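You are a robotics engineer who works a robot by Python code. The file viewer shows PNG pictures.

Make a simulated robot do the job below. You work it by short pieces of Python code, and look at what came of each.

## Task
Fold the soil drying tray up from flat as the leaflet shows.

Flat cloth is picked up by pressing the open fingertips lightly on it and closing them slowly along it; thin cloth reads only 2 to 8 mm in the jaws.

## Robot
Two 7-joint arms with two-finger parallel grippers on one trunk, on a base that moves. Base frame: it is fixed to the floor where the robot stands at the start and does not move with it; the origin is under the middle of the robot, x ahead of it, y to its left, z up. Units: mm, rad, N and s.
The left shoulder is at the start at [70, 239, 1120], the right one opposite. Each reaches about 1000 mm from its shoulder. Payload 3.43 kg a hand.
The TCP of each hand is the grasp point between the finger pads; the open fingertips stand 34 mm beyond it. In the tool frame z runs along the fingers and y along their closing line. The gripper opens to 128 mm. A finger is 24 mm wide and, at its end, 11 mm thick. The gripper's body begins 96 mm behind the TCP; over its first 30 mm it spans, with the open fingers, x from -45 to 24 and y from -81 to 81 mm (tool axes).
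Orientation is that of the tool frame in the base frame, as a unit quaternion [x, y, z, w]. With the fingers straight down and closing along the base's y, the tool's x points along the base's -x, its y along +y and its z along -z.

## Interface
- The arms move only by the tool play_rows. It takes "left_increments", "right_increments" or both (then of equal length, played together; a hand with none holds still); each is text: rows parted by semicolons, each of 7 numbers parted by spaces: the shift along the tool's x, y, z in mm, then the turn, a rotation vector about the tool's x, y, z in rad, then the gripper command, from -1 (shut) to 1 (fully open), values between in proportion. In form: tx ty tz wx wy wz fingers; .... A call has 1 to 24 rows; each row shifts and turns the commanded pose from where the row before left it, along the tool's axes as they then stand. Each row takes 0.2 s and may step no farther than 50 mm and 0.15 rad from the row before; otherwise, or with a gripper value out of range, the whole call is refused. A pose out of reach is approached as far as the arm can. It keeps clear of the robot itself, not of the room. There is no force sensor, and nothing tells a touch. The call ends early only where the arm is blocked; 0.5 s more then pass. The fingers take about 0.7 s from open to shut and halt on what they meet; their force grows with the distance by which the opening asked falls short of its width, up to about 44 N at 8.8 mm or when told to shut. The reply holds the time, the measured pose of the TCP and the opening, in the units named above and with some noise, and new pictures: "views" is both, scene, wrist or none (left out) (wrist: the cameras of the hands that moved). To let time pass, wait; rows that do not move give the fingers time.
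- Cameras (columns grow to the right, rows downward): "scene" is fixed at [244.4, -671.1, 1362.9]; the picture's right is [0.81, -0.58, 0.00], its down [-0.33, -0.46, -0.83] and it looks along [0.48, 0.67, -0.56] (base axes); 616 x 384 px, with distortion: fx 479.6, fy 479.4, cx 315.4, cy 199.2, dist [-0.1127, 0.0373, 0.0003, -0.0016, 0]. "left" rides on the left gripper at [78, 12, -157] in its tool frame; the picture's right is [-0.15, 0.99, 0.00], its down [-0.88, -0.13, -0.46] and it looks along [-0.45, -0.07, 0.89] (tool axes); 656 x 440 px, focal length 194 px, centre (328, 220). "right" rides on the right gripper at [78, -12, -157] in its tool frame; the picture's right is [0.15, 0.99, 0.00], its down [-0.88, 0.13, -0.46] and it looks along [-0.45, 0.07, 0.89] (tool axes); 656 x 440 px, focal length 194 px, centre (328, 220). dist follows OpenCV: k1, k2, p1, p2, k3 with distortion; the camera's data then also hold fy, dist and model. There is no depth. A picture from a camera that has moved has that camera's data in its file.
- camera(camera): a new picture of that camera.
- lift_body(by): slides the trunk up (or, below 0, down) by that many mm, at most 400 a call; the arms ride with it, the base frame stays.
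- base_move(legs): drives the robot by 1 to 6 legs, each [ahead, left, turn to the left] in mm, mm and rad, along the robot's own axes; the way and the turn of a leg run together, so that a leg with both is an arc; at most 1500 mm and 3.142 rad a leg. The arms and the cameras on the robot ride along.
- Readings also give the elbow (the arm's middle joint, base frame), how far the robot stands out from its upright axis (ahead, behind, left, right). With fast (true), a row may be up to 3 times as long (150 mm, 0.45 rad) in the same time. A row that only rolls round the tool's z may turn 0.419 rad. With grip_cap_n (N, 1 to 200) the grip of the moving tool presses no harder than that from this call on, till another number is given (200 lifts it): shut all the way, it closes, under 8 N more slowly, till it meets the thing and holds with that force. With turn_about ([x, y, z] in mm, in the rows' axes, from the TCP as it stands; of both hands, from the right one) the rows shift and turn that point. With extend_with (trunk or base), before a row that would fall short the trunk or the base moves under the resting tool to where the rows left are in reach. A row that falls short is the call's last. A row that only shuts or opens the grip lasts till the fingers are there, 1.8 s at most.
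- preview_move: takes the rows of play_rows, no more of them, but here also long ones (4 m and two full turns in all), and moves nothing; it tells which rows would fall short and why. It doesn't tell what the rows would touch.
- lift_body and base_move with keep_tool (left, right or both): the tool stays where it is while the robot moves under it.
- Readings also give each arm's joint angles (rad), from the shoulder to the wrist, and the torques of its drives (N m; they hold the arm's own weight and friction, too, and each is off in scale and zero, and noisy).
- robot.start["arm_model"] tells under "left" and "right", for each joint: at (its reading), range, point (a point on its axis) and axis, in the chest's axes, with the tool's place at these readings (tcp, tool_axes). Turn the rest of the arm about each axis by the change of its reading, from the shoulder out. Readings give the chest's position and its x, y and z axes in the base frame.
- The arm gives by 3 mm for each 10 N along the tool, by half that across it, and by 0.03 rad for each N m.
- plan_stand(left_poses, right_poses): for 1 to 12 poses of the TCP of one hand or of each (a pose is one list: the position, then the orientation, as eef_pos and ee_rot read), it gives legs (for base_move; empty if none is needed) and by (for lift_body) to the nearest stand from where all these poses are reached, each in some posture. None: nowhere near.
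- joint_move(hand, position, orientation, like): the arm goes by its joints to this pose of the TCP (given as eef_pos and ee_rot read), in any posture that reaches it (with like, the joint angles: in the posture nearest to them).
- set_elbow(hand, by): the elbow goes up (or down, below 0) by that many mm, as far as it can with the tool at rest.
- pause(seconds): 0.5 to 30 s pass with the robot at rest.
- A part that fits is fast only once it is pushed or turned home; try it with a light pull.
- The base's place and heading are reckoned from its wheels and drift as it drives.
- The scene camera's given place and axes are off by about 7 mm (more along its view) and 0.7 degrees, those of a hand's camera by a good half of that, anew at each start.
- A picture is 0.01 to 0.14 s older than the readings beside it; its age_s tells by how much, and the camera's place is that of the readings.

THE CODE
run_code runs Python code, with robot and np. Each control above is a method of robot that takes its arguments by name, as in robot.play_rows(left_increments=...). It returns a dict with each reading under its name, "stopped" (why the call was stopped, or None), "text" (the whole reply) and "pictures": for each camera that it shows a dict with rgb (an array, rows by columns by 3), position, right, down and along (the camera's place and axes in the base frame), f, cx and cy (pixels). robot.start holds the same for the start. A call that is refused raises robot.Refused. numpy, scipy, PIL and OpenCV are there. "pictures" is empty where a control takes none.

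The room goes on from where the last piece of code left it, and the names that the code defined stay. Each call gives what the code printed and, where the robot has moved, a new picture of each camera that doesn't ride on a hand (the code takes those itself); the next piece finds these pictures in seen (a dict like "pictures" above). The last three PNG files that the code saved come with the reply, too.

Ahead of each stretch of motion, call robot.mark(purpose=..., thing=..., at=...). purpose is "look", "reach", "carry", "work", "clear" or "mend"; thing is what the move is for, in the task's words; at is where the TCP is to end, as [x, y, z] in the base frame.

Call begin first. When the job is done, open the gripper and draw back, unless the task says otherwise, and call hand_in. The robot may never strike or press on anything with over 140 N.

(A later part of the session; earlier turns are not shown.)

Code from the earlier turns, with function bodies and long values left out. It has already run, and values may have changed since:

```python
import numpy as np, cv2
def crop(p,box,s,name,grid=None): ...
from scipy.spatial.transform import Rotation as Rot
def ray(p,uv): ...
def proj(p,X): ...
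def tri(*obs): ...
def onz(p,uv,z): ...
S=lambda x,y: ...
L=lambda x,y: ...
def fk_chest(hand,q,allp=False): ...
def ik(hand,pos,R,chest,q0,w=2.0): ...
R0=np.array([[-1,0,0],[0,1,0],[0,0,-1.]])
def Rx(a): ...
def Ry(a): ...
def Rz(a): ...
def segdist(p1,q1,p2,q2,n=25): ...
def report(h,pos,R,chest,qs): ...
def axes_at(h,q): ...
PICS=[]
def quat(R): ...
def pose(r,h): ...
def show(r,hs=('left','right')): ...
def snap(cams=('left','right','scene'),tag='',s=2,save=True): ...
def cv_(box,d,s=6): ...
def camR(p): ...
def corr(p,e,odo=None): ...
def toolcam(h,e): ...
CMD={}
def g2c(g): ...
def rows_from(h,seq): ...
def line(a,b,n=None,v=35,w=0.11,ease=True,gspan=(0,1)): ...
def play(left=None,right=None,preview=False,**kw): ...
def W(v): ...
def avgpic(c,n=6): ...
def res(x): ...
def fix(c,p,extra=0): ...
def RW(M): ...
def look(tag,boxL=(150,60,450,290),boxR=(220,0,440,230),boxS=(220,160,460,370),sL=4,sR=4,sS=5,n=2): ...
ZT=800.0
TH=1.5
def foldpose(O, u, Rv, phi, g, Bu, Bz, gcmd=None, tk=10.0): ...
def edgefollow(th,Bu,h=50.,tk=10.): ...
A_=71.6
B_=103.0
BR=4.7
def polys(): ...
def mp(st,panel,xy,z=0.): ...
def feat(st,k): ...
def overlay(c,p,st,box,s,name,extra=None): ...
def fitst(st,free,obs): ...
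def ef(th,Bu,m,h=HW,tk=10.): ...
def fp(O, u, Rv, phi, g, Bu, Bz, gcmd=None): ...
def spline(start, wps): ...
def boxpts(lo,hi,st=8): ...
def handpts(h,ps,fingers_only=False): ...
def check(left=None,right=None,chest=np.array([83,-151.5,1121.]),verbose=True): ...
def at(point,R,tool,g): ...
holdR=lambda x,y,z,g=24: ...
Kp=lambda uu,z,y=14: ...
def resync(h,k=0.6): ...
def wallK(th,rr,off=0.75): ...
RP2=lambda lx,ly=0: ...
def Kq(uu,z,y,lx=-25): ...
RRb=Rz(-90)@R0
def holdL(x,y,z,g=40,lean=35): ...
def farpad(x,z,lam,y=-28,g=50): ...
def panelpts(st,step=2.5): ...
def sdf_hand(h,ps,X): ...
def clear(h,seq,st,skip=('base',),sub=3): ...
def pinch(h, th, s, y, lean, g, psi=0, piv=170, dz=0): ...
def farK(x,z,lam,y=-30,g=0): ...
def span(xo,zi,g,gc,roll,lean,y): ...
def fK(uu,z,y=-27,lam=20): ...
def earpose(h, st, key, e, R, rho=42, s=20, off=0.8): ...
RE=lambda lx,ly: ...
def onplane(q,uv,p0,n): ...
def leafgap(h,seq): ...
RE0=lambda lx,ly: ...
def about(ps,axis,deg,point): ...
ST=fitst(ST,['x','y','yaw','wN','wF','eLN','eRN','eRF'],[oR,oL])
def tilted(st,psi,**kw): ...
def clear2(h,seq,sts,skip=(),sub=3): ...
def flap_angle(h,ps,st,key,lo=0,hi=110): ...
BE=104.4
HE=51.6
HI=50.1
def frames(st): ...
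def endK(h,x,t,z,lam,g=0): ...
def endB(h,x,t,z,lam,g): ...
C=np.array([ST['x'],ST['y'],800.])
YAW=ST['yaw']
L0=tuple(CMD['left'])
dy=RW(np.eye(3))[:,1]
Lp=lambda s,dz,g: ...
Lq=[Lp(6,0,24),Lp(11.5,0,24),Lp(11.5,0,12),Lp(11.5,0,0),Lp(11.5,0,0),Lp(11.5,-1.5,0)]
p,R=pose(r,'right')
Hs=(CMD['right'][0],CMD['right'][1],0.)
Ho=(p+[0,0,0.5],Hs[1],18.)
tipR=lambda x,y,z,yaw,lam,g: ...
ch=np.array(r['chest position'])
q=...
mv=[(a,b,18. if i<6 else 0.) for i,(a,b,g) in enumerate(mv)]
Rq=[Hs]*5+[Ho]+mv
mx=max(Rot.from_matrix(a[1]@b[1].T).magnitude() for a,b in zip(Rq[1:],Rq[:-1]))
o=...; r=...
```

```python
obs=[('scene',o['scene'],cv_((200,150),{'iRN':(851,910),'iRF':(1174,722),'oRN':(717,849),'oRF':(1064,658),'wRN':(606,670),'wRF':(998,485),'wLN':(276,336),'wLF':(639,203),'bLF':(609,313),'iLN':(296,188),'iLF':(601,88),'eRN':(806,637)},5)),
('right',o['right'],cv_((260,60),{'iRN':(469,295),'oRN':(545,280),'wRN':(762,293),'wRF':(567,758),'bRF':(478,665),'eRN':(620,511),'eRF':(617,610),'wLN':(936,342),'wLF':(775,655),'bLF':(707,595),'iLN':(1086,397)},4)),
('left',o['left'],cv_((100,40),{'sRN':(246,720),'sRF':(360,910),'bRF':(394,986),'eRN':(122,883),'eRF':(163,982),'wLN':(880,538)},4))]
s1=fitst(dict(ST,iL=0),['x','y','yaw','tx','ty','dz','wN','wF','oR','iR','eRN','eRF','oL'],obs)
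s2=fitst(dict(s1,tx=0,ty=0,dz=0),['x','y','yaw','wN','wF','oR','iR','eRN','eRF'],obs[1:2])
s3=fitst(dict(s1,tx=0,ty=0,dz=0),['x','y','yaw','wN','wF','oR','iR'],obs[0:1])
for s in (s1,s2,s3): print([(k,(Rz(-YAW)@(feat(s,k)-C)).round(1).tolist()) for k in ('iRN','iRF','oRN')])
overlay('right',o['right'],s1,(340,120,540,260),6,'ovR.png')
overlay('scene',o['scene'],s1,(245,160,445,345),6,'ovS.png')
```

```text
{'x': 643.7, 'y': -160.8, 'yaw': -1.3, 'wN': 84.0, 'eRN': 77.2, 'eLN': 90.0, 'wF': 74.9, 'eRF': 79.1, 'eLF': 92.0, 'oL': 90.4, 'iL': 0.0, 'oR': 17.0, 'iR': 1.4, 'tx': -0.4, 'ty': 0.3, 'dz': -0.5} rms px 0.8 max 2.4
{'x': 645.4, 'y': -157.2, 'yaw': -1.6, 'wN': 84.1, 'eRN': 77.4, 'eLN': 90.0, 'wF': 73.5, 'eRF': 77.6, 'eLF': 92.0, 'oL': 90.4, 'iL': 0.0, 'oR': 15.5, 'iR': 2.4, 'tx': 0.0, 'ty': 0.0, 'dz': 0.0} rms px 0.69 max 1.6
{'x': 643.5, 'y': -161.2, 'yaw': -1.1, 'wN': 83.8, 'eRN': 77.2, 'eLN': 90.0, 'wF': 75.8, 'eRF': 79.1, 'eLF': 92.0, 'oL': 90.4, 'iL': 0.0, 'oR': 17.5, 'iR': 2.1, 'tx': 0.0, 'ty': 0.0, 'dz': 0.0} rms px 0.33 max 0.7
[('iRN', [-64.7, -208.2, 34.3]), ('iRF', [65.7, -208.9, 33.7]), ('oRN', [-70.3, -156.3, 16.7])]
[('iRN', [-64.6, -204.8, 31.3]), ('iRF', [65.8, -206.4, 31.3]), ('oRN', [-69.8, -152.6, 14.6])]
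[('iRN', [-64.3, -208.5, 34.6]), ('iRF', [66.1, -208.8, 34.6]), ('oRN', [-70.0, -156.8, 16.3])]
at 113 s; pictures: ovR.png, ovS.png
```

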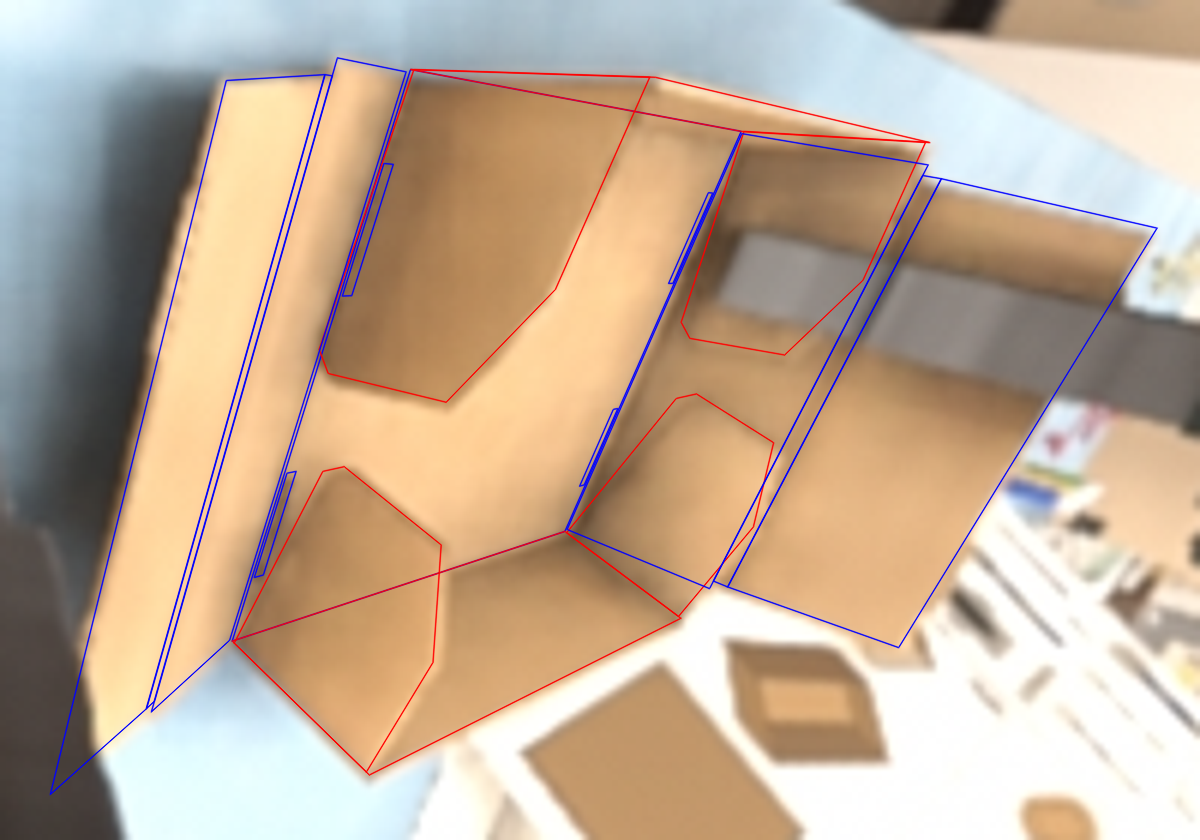

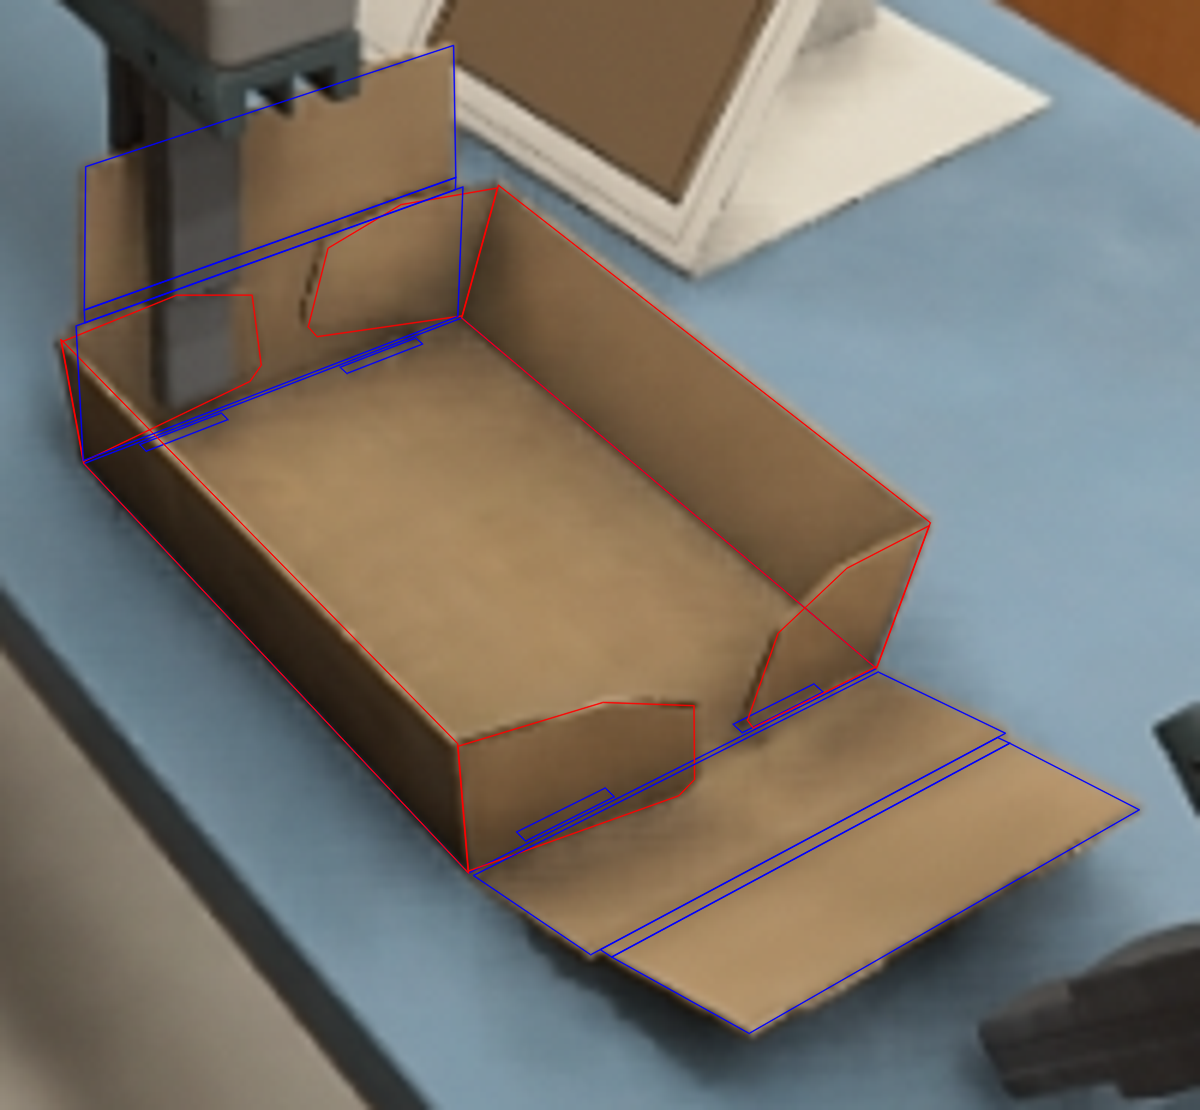

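```python
ST.update(x=644,y=-159,yaw=-1.3,wN=84,wF=75,eRN=77,eRF=79,oR=16.5,iR=2,oL=90,iL=0)
C=np.array([ST['x'],ST['y'],800.]);YAW=ST['yaw'];eX=RW(np.eye(3))[:,0];eY=RW(np.eye(3))[:,1]
resync('right',0.6)
HL=(CMD['left'][0].copy(),CMD['left'][1].copy(),0.)
PIVL=W([0,BE,0.75])
def tiltedL(st,psi,**kw):
    s=dict(st);d=Rz(st['yaw'])@(np.array([0,BE,0])+Rx(-psi)@np.array([0,-BE,0]))
    s.update(x=st['x']+d[0],y=st['y']+d[1],dz=d[2],tx=-psi);s.update(kw);return s
psis=[2.5,5.5,7.5,8,8,6.5,3.5,1,0]+[0]*7
Lq=[about(HL,eX,-p,PIVL) for p in psis]
K=lambda t,z,lam,g=0,x=0:endK('right',x,t,z,lam,g)
Rq=spline(CMD['right'],[(2,K(116,21,40)),(4,K(82,20,43)),(6,K(54,20,45)),(9,K(40,25,45)),(11,K(27,32,44)),(13,K(13,39,42)),(15,K(3.5,42,40)),(16,K(2.0,42.5,40))])
check(Lq,Rq)
def side(ps,st):
    # where the flap's edge lies in the right tool frame: distance from the tips, and above the finger's back
    X=mp(st,'iR',(0,-HI));Y=(X-ps[0])@ps[1];return round(34-Y[2]),round(Y[1]-10.5)
print([side(ps,tiltedL(ST,p)) for ps,p in zip(Rq[:8],psis)])
clear2('right',Rq[:8],[tiltedL(ST,p) for p in psis])
play(left=Lq,right=Rq,preview=True)
q=np.array(r['right_joint angles']);ch=np.array(r['chest position'])
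for ps in Rq[::3]:
    q,e1,e2=ik('right',ps[0],ps[1],ch,q);print(q.round(2),round(e1,1),round(e2,3))
```

```text
1 gap hands 281 | L [609. -51. 850.] zmin 16.0 step 2 0.044 | R [ 639. -414.  841.] zmin 7.4 step 3 0.014
2 gap hands 286 | L [609. -49. 850.] zmin 15.4 step 3 0.052 | R [ 638. -409.  840.] zmin 7.2 step 5 0.02
3 gap hands 281 | L [609. -47. 850.] zmin 14.9 step 2 0.035 | R [ 639. -395.  839.] zmin 6.3 step 14 0.026
4 gap hands 267 | L [609. -47. 850.] zmin 14.8 step 0 0.009 | R [ 639. -376.  838.] zmin 5.3 step 19 0.026
5 gap hands 253 | L [609. -47. 850.] zmin 14.8 step 0 0.0 | R [ 639. -361.  837.] zmin 5.0 step 16 0.023
6 gap hands 239 | L [609. -48. 850.] zmin 15.1 step 1 0.026 | R [ 640. -349.  837.] zmin 4.8 step 12 0.012
7 gap hands 225 | L [609. -51. 850.] zmin 15.8 step 3 0.052 | R [ 640. -343.  837.] zmin 5.6 step 6 0.0
8 gap hands 214 | L [609. -53. 850.] zmin 16.3 step 2 0.044 | R [ 640. -339.  839.] zmin 7.4 step 4 0.0
9 gap hands 206 | L [609. -54. 851.] zmin 16.5 step 1 0.017 | R [ 640. -335.  842.] zmin 9.8 step 5 0.0
10 gap hands 199 | L [609. -54. 851.] zmin 16.5 step 0 0.0 | R [ 640. -329.  845.] zmin 13.1 step 7 0.006
11 gap hands 191 | L [609. -54. 851.] zmin 16.5 step 0 0.0 | R [ 640. -322.  849.] zmin 17.1 step 8 0.012
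12 gap hands 183 | L [609. -54. 851.] zmin 16.5 step 0 0.0 | R [ 640. -314.  854.] zmin 21.2 step 9 0.016
13 gap hands 174 | L [609. -54. 851.] zmin 16.5 step 0 0.0 | R [ 641. -307.  857.] zmin 24.6 step 8 0.019
14 gap hands 165 | L [609. -54. 851.] zmin 16.5 step 0 0.0 | R [ 641. -301.  860.] zmin 26.8 step 7 0.022
15 gap hands 159 | L [609. -54. 851.] zmin 16.5 step 0 0.0 | R [ 641. -297.  861.] zmin 28.2 step 4 0.013
16 gap hands 158 | L [609. -54. 851.] zmin 16.5 step 0 0.0 | R [ 641. -295.  862.] zmin 28.7 step 2 0.0
[(6, 33), (19, 41), (35, 40), (49, 29), (59, 19), (63, 4), (58, -14), (51, -29)]
right 1:32iR 2:38iR 3:33iR 4:23iR 5:12iR 6:-2iR 7:-4iR 8:-5iR
every row is in reach
[ 1.42  1.11 -1.64  1.82 -1.1   0.98 -2.62] 0.0 0.0
[ 1.39  1.07 -1.62  1.84 -1.07  0.9  -2.61] 0.0 0.0
[ 1.37  1.02 -1.63  1.86 -1.08  0.85 -2.57] 0.0 0.0
[ 1.4   1.   -1.63  1.88 -1.11  0.84 -2.51] 0.0 0.0
[ 1.45  0.95 -1.66  1.91 -1.18  0.85 -2.38] 0.0 0.0
[ 1.49  0.92 -1.67  1.92 -1.22  0.86 -2.31] 0.0 0.0
at 113 s; pictures: scene
```

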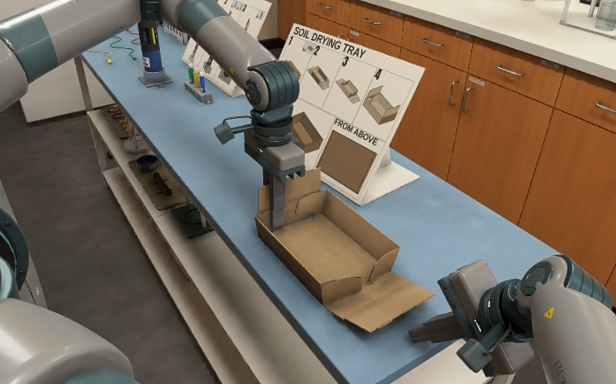

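```python
robot.mark(purpose='work',thing='right end wall of the soil drying tray',at=[float(v) for v in Rq[-1][0]])
r=play(left=Lq,right=Rq)
o=look('A35',boxL=(60,120,360,320),boxR=(260,100,500,290),boxS=(230,150,460,340),sL=4,sR=5)
```

```text
left t 116.3 pos [609.8 -55.3 850.8] err [ 0.85 -1.63  0.3 ] rot err deg [-0.57  0.12  0.03] gap 2.6 / 0.0 
   q [1.806, 0.478, -1.955, 1.986, -1.484, 1.229, -1.705] tau [23.59, -4.24, 10.97, -1.6, -0.3, -0.64, 0.13]
right t 116.3 pos [ 641.5 -297.   861.9] err [ 0.59 -1.74  0.1 ] rot err deg [-0.02 -0.25 -0.01] gap 0.0 / 0.0 
   q [1.529, 0.929, -1.712, 1.939, -1.216, 0.84, -2.304] tau [19.7, -1.38, 8.89, 2.6, 0.58, -1.54, 0.18]
at 116 s; pictures: scene, L_A35.png, R_A35.png, S_A35.png
```

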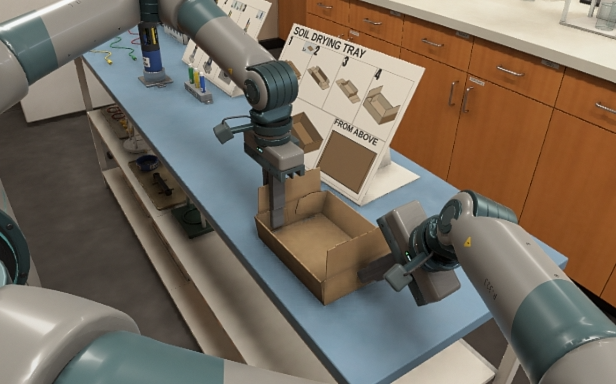

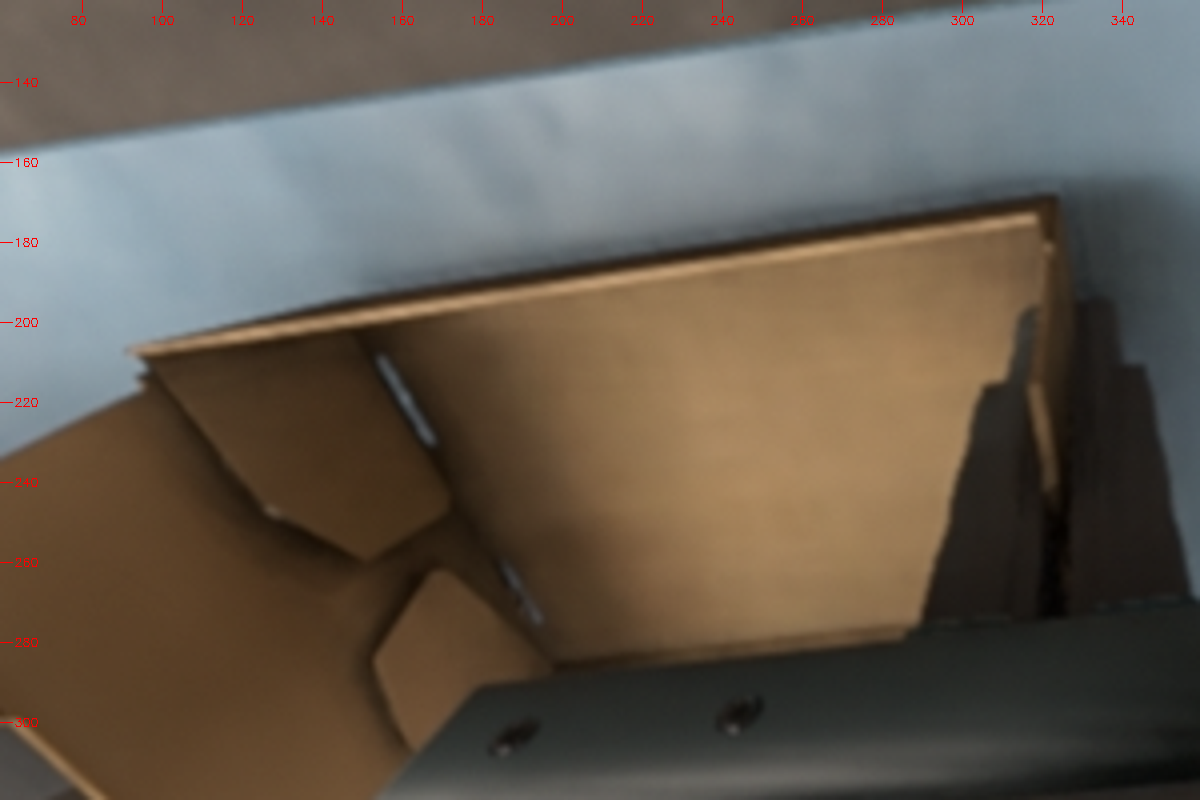

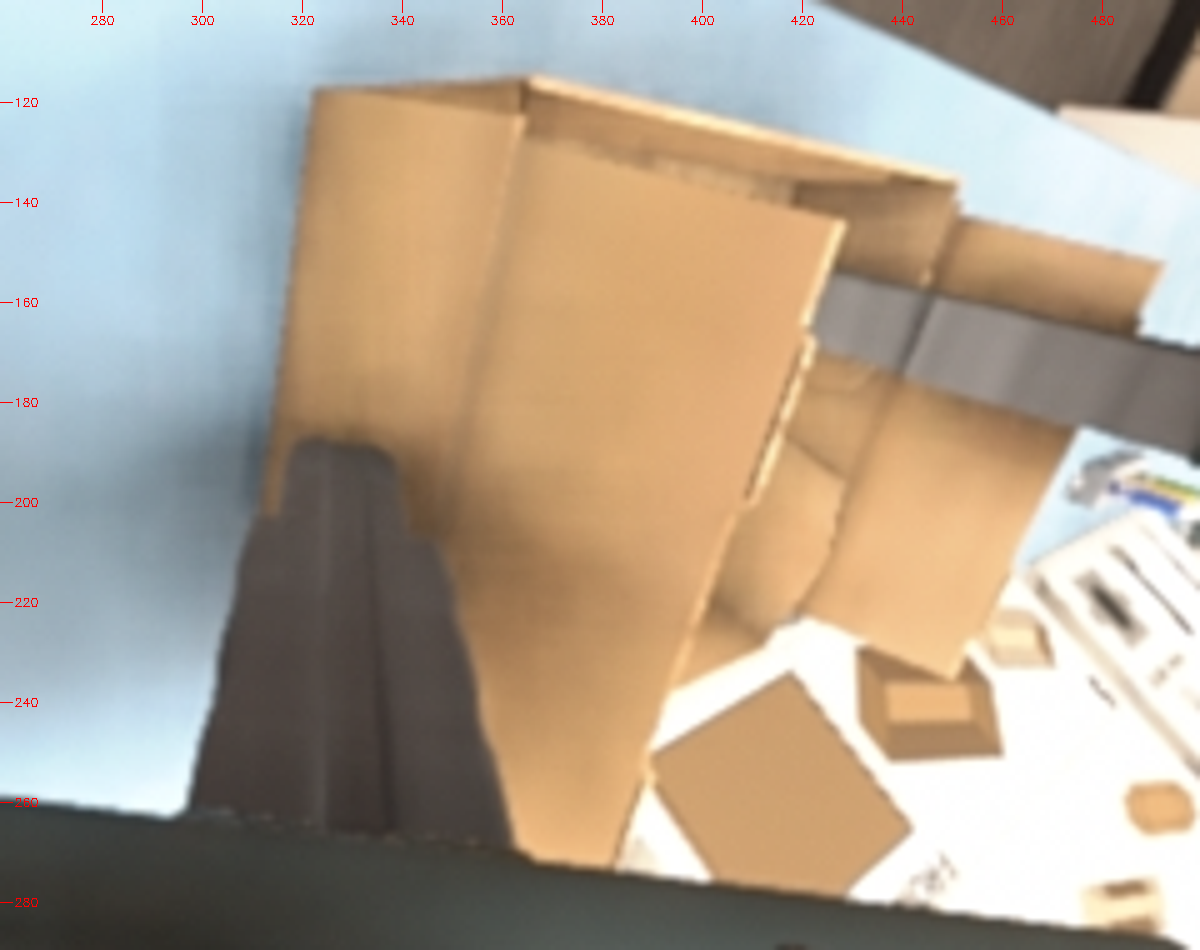

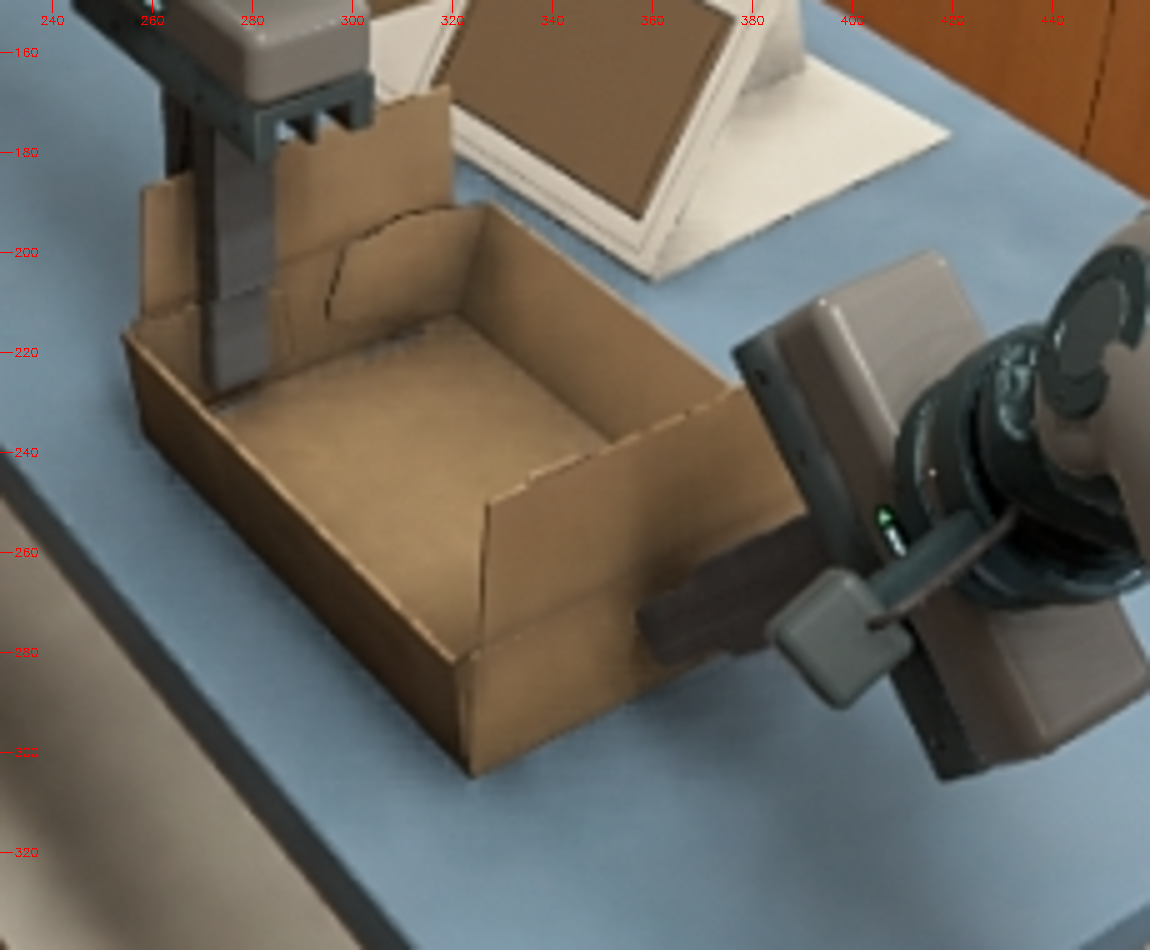

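```python
obs=[('scene',o['scene'],cv_((230,150),{'wRN':(455,660),'iRN':(490,505),'wLN':(124,336),'wLF':(489,202),'bLF':(459,313),'iLN':(146,188),'iLF':(448,88)},5)),
('right',o['right'],cv_((260,100),{'bRN':(318,92),'wRN':(531,78),'oRN':(519,118),'iRN':(843,222),'wLN':(958,181),'iLN':(1160,264),'iLF':(950,678)},5)),
('left',o['left'],cv_((60,120),{'wRN':(131,350),'sRN':(407,399),'sRF':(520,592),'eRN':(365,561),'eRF':(375,660),'cRN':(270,513),'wLN':(1038,218)},4))]
s0=dict(ST,oR=88,iR=5,eRN=90,eRF=90)
s1=fitst(s0,['x','y','yaw','tx','wN','wF','oR','iR','eRN','eRF','oL'],obs)
s2=fitst(dict(s1),['x','y','yaw','oR','iR'],obs[1:2])
p,R=pose(r,'right');print('K',Rz(-YAW)@(p+R@np.array([0,10.5,34])-C))
overlay('right',o['right'],s2,(300,105,440,280),7,'ovR.png')
crop(o['right'],(395,135,440,210),14,'z1.png',10)
overlay('left',o['left'],s1,(80,190,220,310),7,'ovL.png')
```

```text
{'x': 643.6, 'y': -162.3, 'yaw': -1.3, 'wN': 83.3, 'eRN': 97.7, 'eLN': 90.0, 'wF': 75.5, 'eRF': 91.3, 'eLF': 92.0, 'oL': 89.9, 'iL': 0.0, 'oR': 90.0, 'iR': 2.5, 'tx': -1.5} rms px 1.06 max 2.9
{'x': 644.4, 'y': -162.0, 'yaw': -1.5, 'wN': 83.3, 'eRN': 97.7, 'eLN': 90.0, 'wF': 75.5, 'eRF': 91.3, 'eLF': 92.0, 'oL': 89.9, 'iL': 0.0, 'oR': 89.3, 'iR': 4.0, 'tx': -1.5} rms px 0.7 max 1.6
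K [   0.72 -108.13   42.6 ]
at 116 s; pictures: ovR.png, z1.png, ovL.png
```

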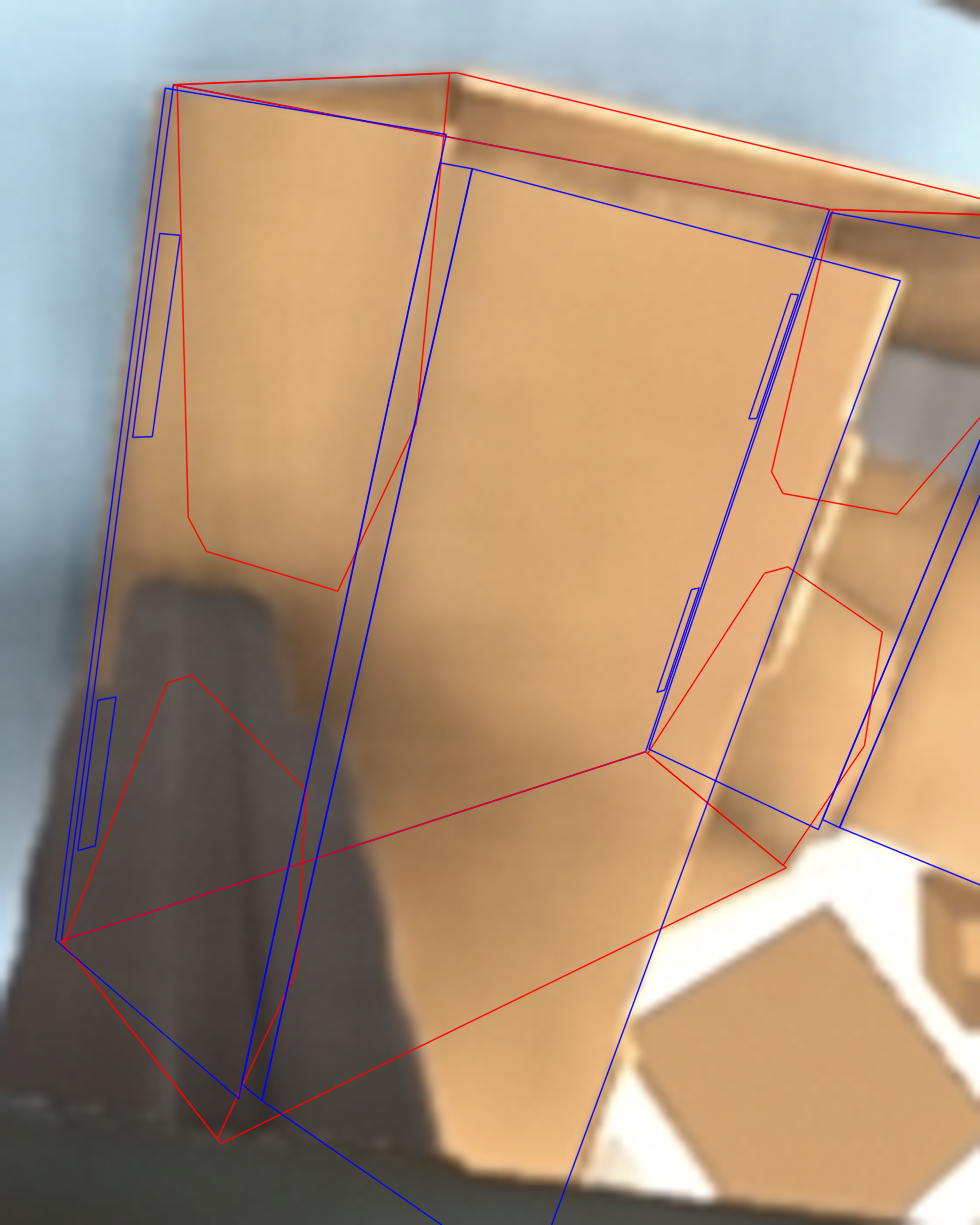

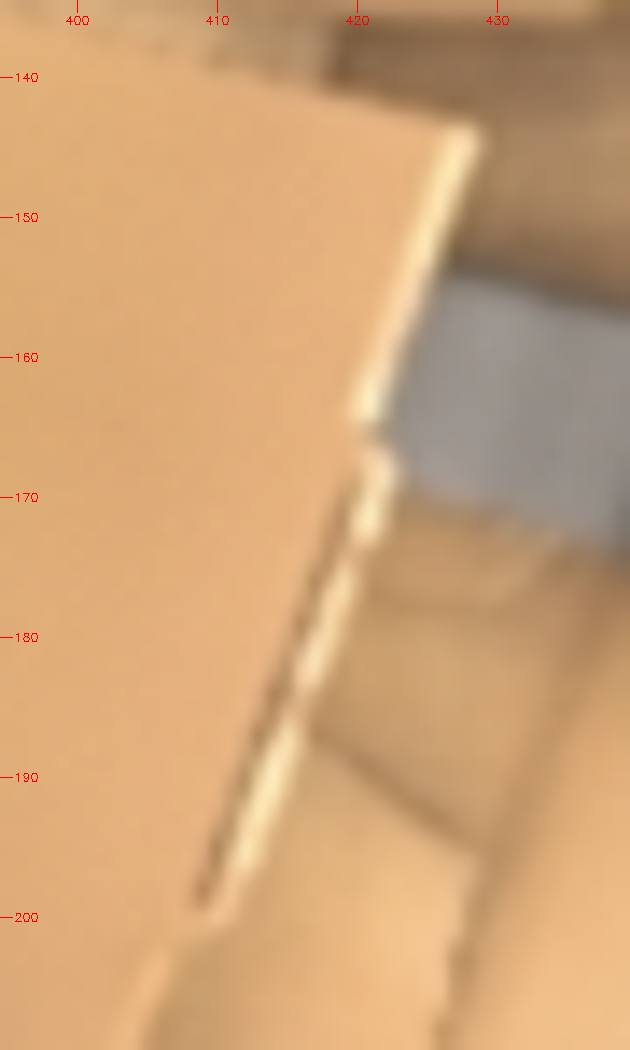

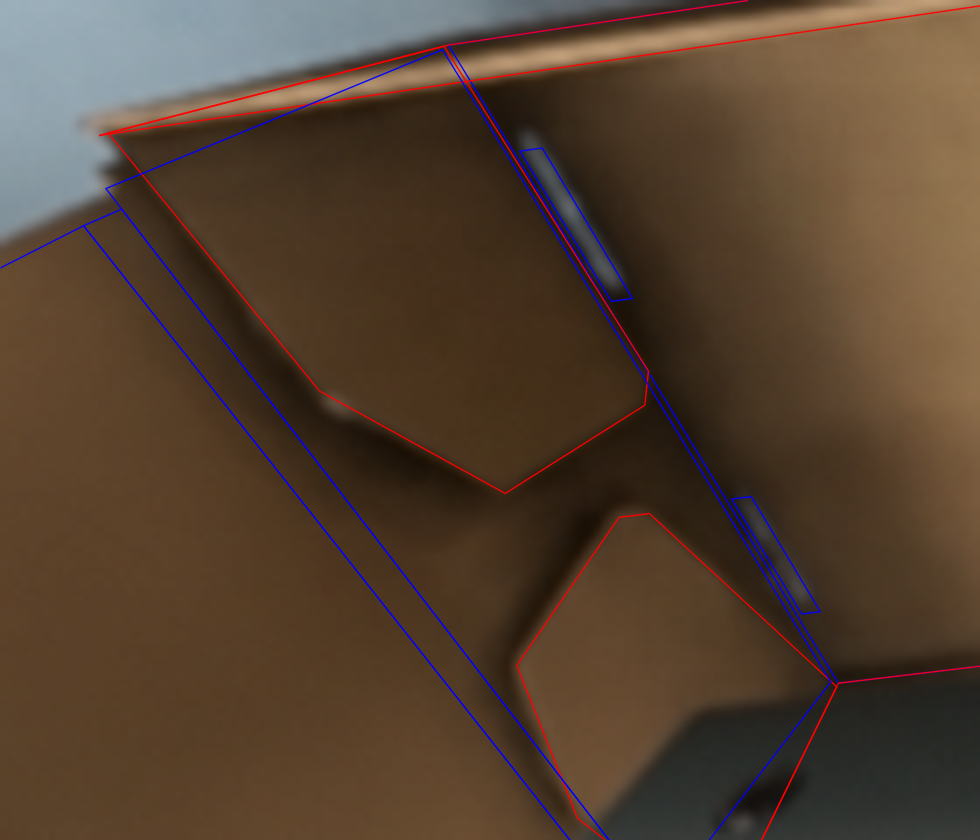

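```python
BE=104.7
ST.update(x=644,y=-161.5,yaw=-1.4,wN=83.3,wF=75.5,eRN=95,eRF=91,oR=90,iR=3)
C=np.array([ST['x'],ST['y'],800.]);YAW=ST['yaw'];eX=RW(np.eye(3))[:,0];eY=RW(np.eye(3))[:,1]
def rollA(h,u,z,lam,g,x=0,off=0):
    # pad corner of the inner finger, u mm inside the outer end wall's plane
    sy=1 if h=='left' else -1
    return at(W([x,sy*(BE+off-u),z]),RW(Rx(-sy*lam)@R0),(0,-sy*g/2,34),g)
def corners(h,ps,off=0):
    sy=1 if h=='left' else -1;out=[]
    for yy in (-(ps[2]/2+10.5),-ps[2]/2,ps[2]/2):
        v=Rz(-YAW)@(ps[0]+ps[1]@np.array([0,sy*yy,34])-C);out.append((round(BE+off-sy*v[1],1),round(v[2],1)))
    return [tuple(float(a) for a in t) for t in out]
resync('right',0.7)
A=lambda u,z,lam,g:rollA('right',u,z,lam,g)
Rq=spline(CMD['right'],[(3,A(-10,63,40,0)),(5,A(-4,75,41,19)),(7,A(8,76,42,38)),(9,A(18.5,69.5,42,38)),(11,A(26,58,41,38)),(13,A(30.8,45,30,38)),(15,A(34.2,34,17,38))])
for ps in Rq: print(ps[2],corners('right',ps))
gs=[p[2] for p in Rq];Rq2=[(p,R,gs[max(i-2,0)]) for i,(p,R,g) in enumerate(Rq)]
check(None,Rq2)
play(right=Rq2,preview=True)
```

```text
0.0 [(-0.8, 50.7), (-8.8, 44.0), (-8.8, 44.0)]
0.0 [(-1.3, 61.9), (-9.4, 55.2), (-9.4, 55.2)]
0.0 [(-2.0, 69.7), (-10.0, 63.0), (-10.0, 63.0)]
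9.5 [(0.8, 76.7), (-7.2, 69.9), (-14.4, 63.8)]
19.0 [(3.9, 81.9), (-4.0, 75.0), (-18.3, 62.5)]
28.5 [(9.1, 83.3), (1.3, 76.3), (-20.0, 57.4)]
38.0 [(15.8, 83.0), (8.0, 76.0), (-20.2, 50.6)]
38.0 [(20.7, 80.0), (12.9, 73.0), (-15.3, 47.6)]
38.0 [(26.3, 76.5), (18.5, 69.5), (-9.7, 44.1)]
38.0 [(30.3, 70.9), (22.4, 63.9), (-5.9, 38.6)]
38.0 [(33.9, 64.9), (26.0, 58.0), (-2.7, 33.1)]
38.0 [(37.3, 58.1), (28.9, 51.8), (-1.6, 29.1)]
38.0 [(39.9, 50.2), (30.8, 45.0), (-2.1, 26.0)]
38.0 [(42.7, 42.4), (33.0, 38.4), (-2.1, 23.8)]
38.0 [(44.2, 37.1), (34.2, 34.0), (-2.1, 22.9)]
1 gap hands 159 | L [609. -54. 851.] zmin 16.5 step 0 0.0 | R [ 641. -297.  870.] zmin 36.9 step 8 0.001
2 gap hands 156 | L [609. -54. 851.] zmin 16.5 step 0 0.0 | R [ 641. -297.  881.] zmin 48.1 step 11 0.001
3 gap hands 152 | L [609. -54. 851.] zmin 16.5 step 0 0.0 | R [ 641. -298.  889.] zmin 55.9 step 8 0.001
4 gap hands 151 | L [609. -54. 851.] zmin 16.5 step 0 0.0 | R [ 641. -299.  893.] zmin 59.7 step 4 0.007
5 gap hands 150 | L [609. -54. 851.] zmin 16.5 step 0 0.0 | R [ 641. -300.  894.] zmin 61.6 step 2 0.011
6 gap hands 145 | L [609. -54. 851.] zmin 16.5 step 0 0.0 | R [ 641. -298.  892.] zmin 56.4 step 3 0.011
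7 gap hands 139 | L [609. -54. 851.] zmin 16.5 step 0 0.0 | R [ 641. -295.  889.] zmin 49.6 step 5 0.007
8 gap hands 132 | L [609. -54. 851.] zmin 16.5 step 0 0.0 | R [ 641. -290.  886.] zmin 43.4 step 6 0.0
9 gap hands 124 | L [609. -54. 851.] zmin 16.5 step 0 0.0 | R [ 641. -285.  882.] zmin 36.7 step 7 0.0
10 gap hands 125 | L [609. -54. 851.] zmin 16.5 step 0 0.0 | R [ 641. -281.  877.] zmin 31.3 step 7 0.005
11 gap hands 125 | L [609. -54. 851.] zmin 16.5 step 0 0.0 | R [ 641. -277.  871.] zmin 25.9 step 7 0.013
12 gap hands 123 | L [609. -54. 851.] zmin 16.5 step 0 0.0 | R [ 641. -273.  868.] zmin 22.5 step 5 0.074
13 gap hands 109 | L [609. -54. 851.] zmin 16.5 step 0 0.0 | R [ 641. -269.  865.] zmin 20.5 step 5 0.118
14 gap hands 88 | L [609. -54. 851.] zmin 16.5 step 0 0.0 | R [ 642. -264.  862.] zmin 19.6 step 6 0.131
15 gap hands 73 | L [609. -54. 851.] zmin 16.5 step 0 0.0 | R [ 642. -260.  861.] zmin 19.7 step 4 0.096
every row is in reach
at 116 s; pictures: scene
```

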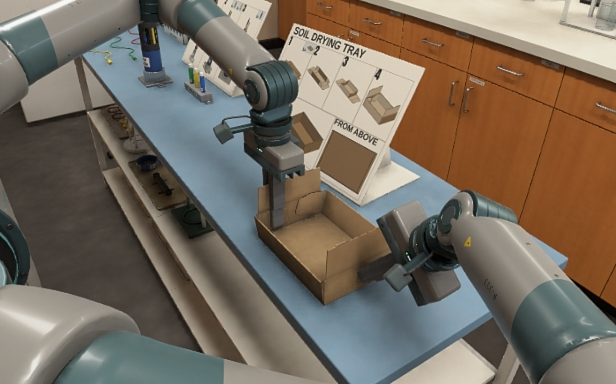

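```python
Rq=spline(CMD['right'],[(3,A(-10,64,40,0)),(5,A(-4,77,41,20)),(7,A(9.2,79,42,40)),(9,A(21,72,42,40)),(11,A(28,59,41,40)),(13,A(32.5,45,30,40)),(15,A(36,34,17,40))])
gs=[p[2] for p in Rq];Rq2=[(p,R,gs[max(i-2,0)]) for i,(p,R,g) in enumerate(Rq)]
print(max(Rot.from_matrix(a[1]@b[1].T).magnitude() for a,b in zip(Rq[1:],Rq[:-1])))
robot.mark(purpose='work',thing='right inner wall of the soil drying tray',at=[float(v) for v in Rq2[-1][0]])
r=play(right=Rq2)
o=look('A36',boxL=(60,160,260,320),boxR=(260,120,460,290),boxS=(230,150,460,340),sL=6,sR=6)
p,R=pose(r,'right');print(corners('right',(p,R,r['right_finger_gap'])))
```

```text
0.13093605492565785
right t 119.9 pos [ 641.4 -266.7  882.6] err [-0.21 -7.46 21.93] rot err deg [ 1.75 -0.5  -0.06] gap 39.3 / 40.0 
   q [1.695, 0.698, -1.799, 1.941, -1.426, 1.089, -1.929] tau [2.86, -9.37, -3.8, 1.3, -0.61, -2.21, 0.27]
[(39.0, 60.1), (29.0, 56.7), (-8.2, 44.1)]
at 120 s; pictures: scene, L_A36.png, R_A36.png, S_A36.png
```

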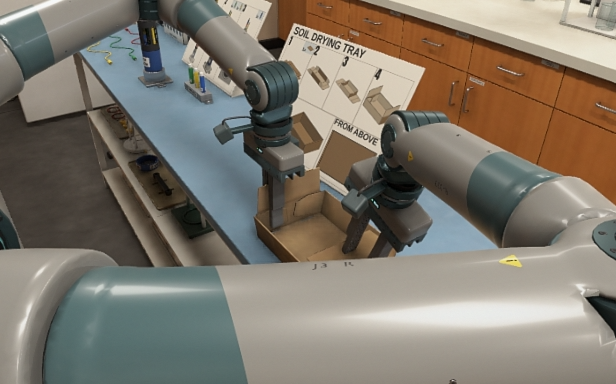

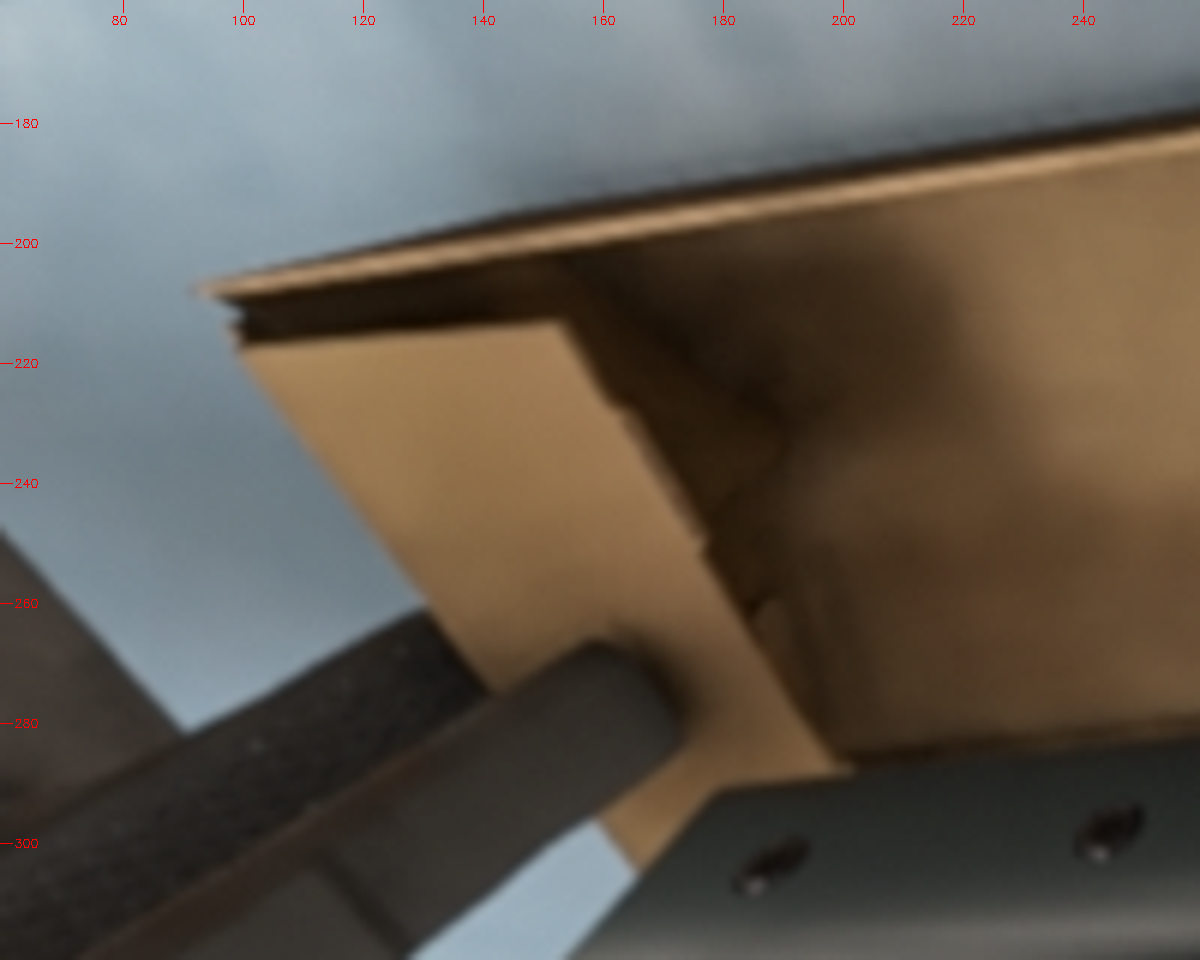

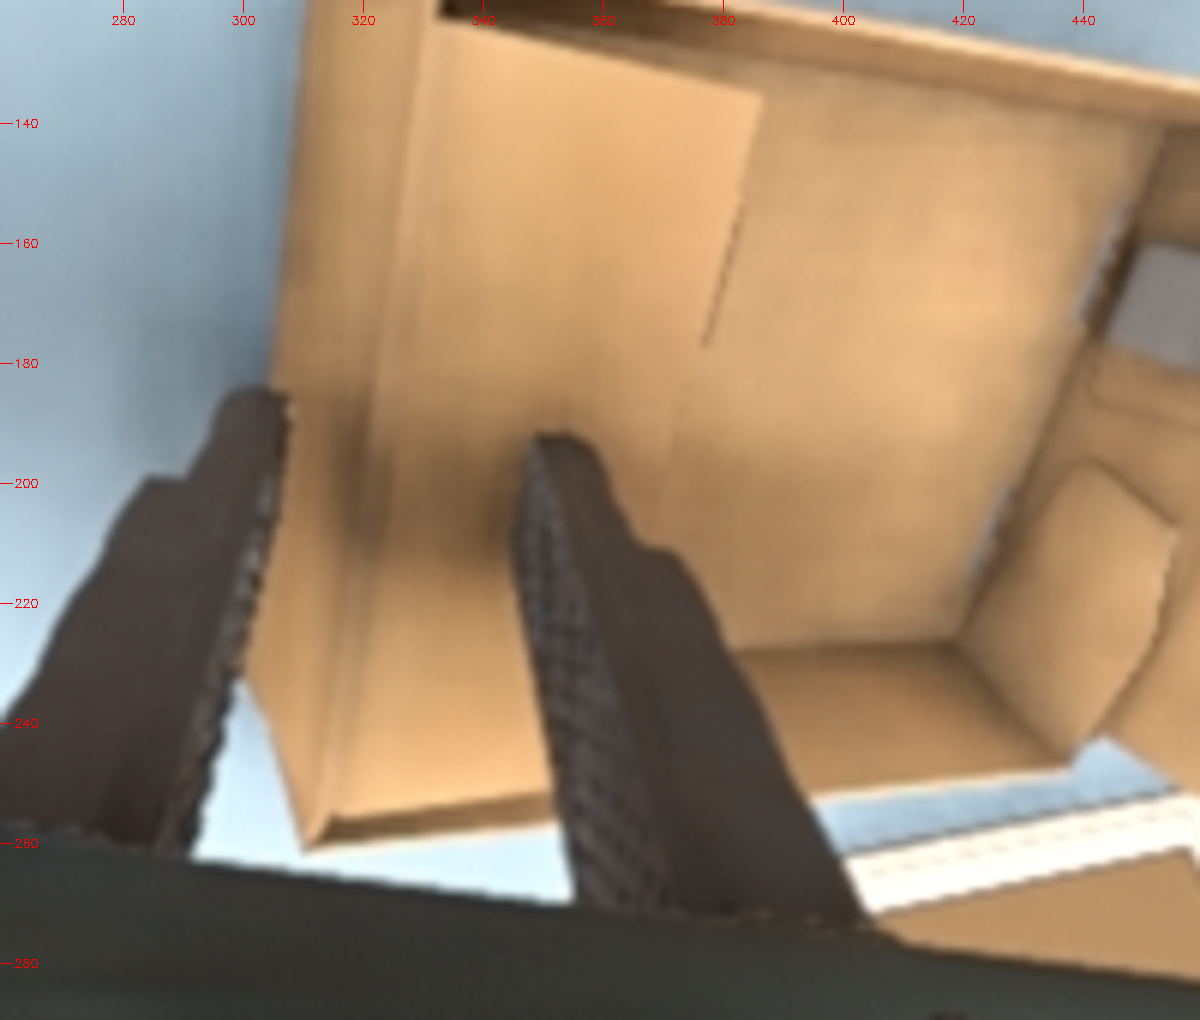

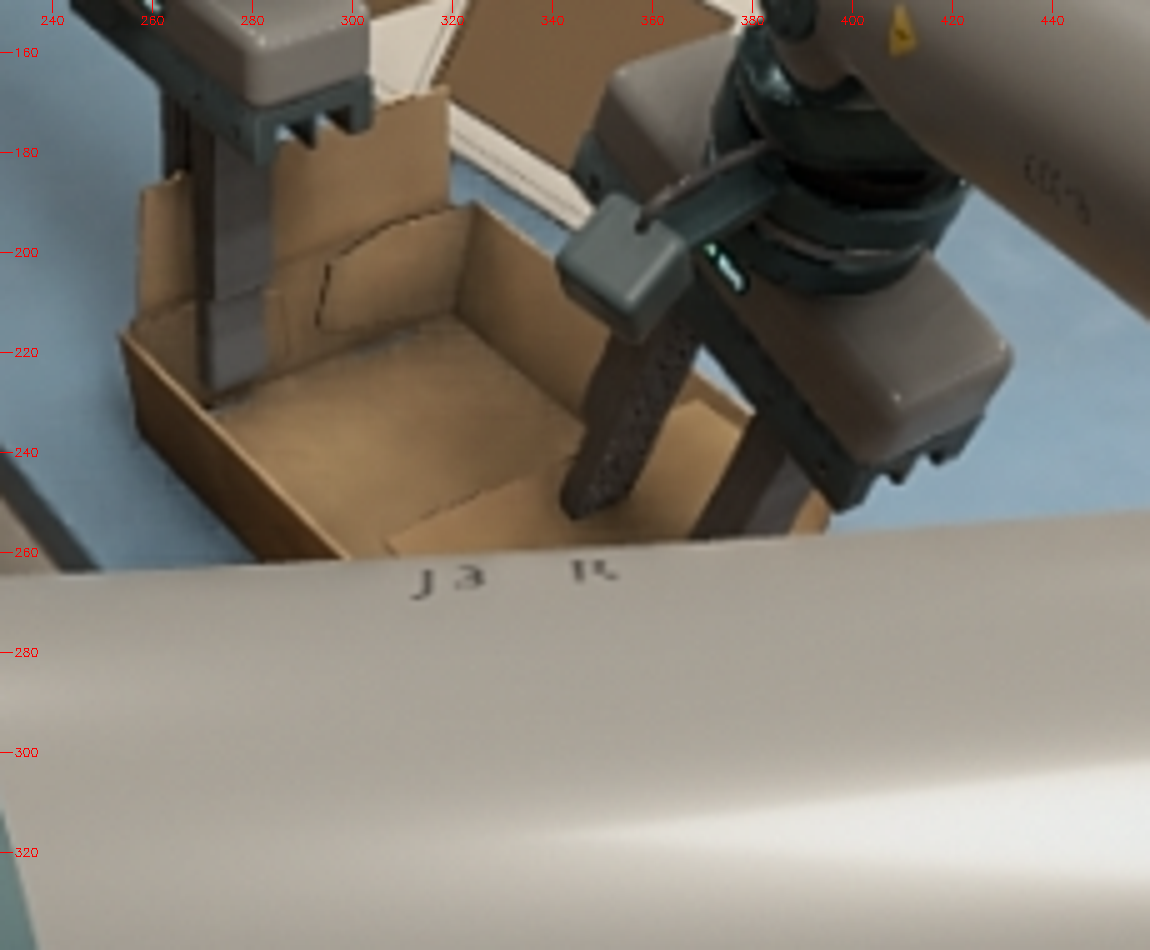

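```python
p,R=pose(r,'right');r_blk=r
robot.mark(purpose='mend',thing='right inner wall: ease the pressure',at=[float(v) for v in p+[0,0,0.5]])
Rq=line(CMD['right'],(p+[0,0.8,0.3],R,40.),n=3,ease=False)
r=play(right=Rq)
p,R=pose(r,'right');print(corners('right',(p,R,r['right_finger_gap'])))
o2={c:avgpic(c,4) for c in ('left','right','scene')};PICS.append(('A37',o2))
def enh(p,box,s,name,gam=0.55,lo=0,hi=255):
    a=np.clip((p['rgb'].astype(float)-lo)/(hi-lo),0,1)**gam*255
    crop(a.astype(np.uint8),box,s,name,10)
enh(o['left'],(130,190,230,300),10,'z1.png',0.6,10,150)
enh(o2['left'],(130,190,230,300),10,'z2.png',0.6,10,150)
crop(o2['right'],(280,90,460,290),6,'z3.png',20)
```

```text
right t 121.3 pos [ 639.7 -265.3  885.2] err [-1.7  0.6  2.3] rot err deg [ 0.13 -0.   -0.  ] gap 39.9 / 40.0 
   q [1.702, 0.71, -1.792, 1.963, -1.431, 1.091, -1.909] tau [20.07, -0.75, 7.88, 0.38, 0.12, -0.48, 0.17]
[(40.6, 62.9), (30.7, 59.5), (-7.0, 46.6)]
at 122 s; pictures: scene, z1.png, z2.png, z3.png
```

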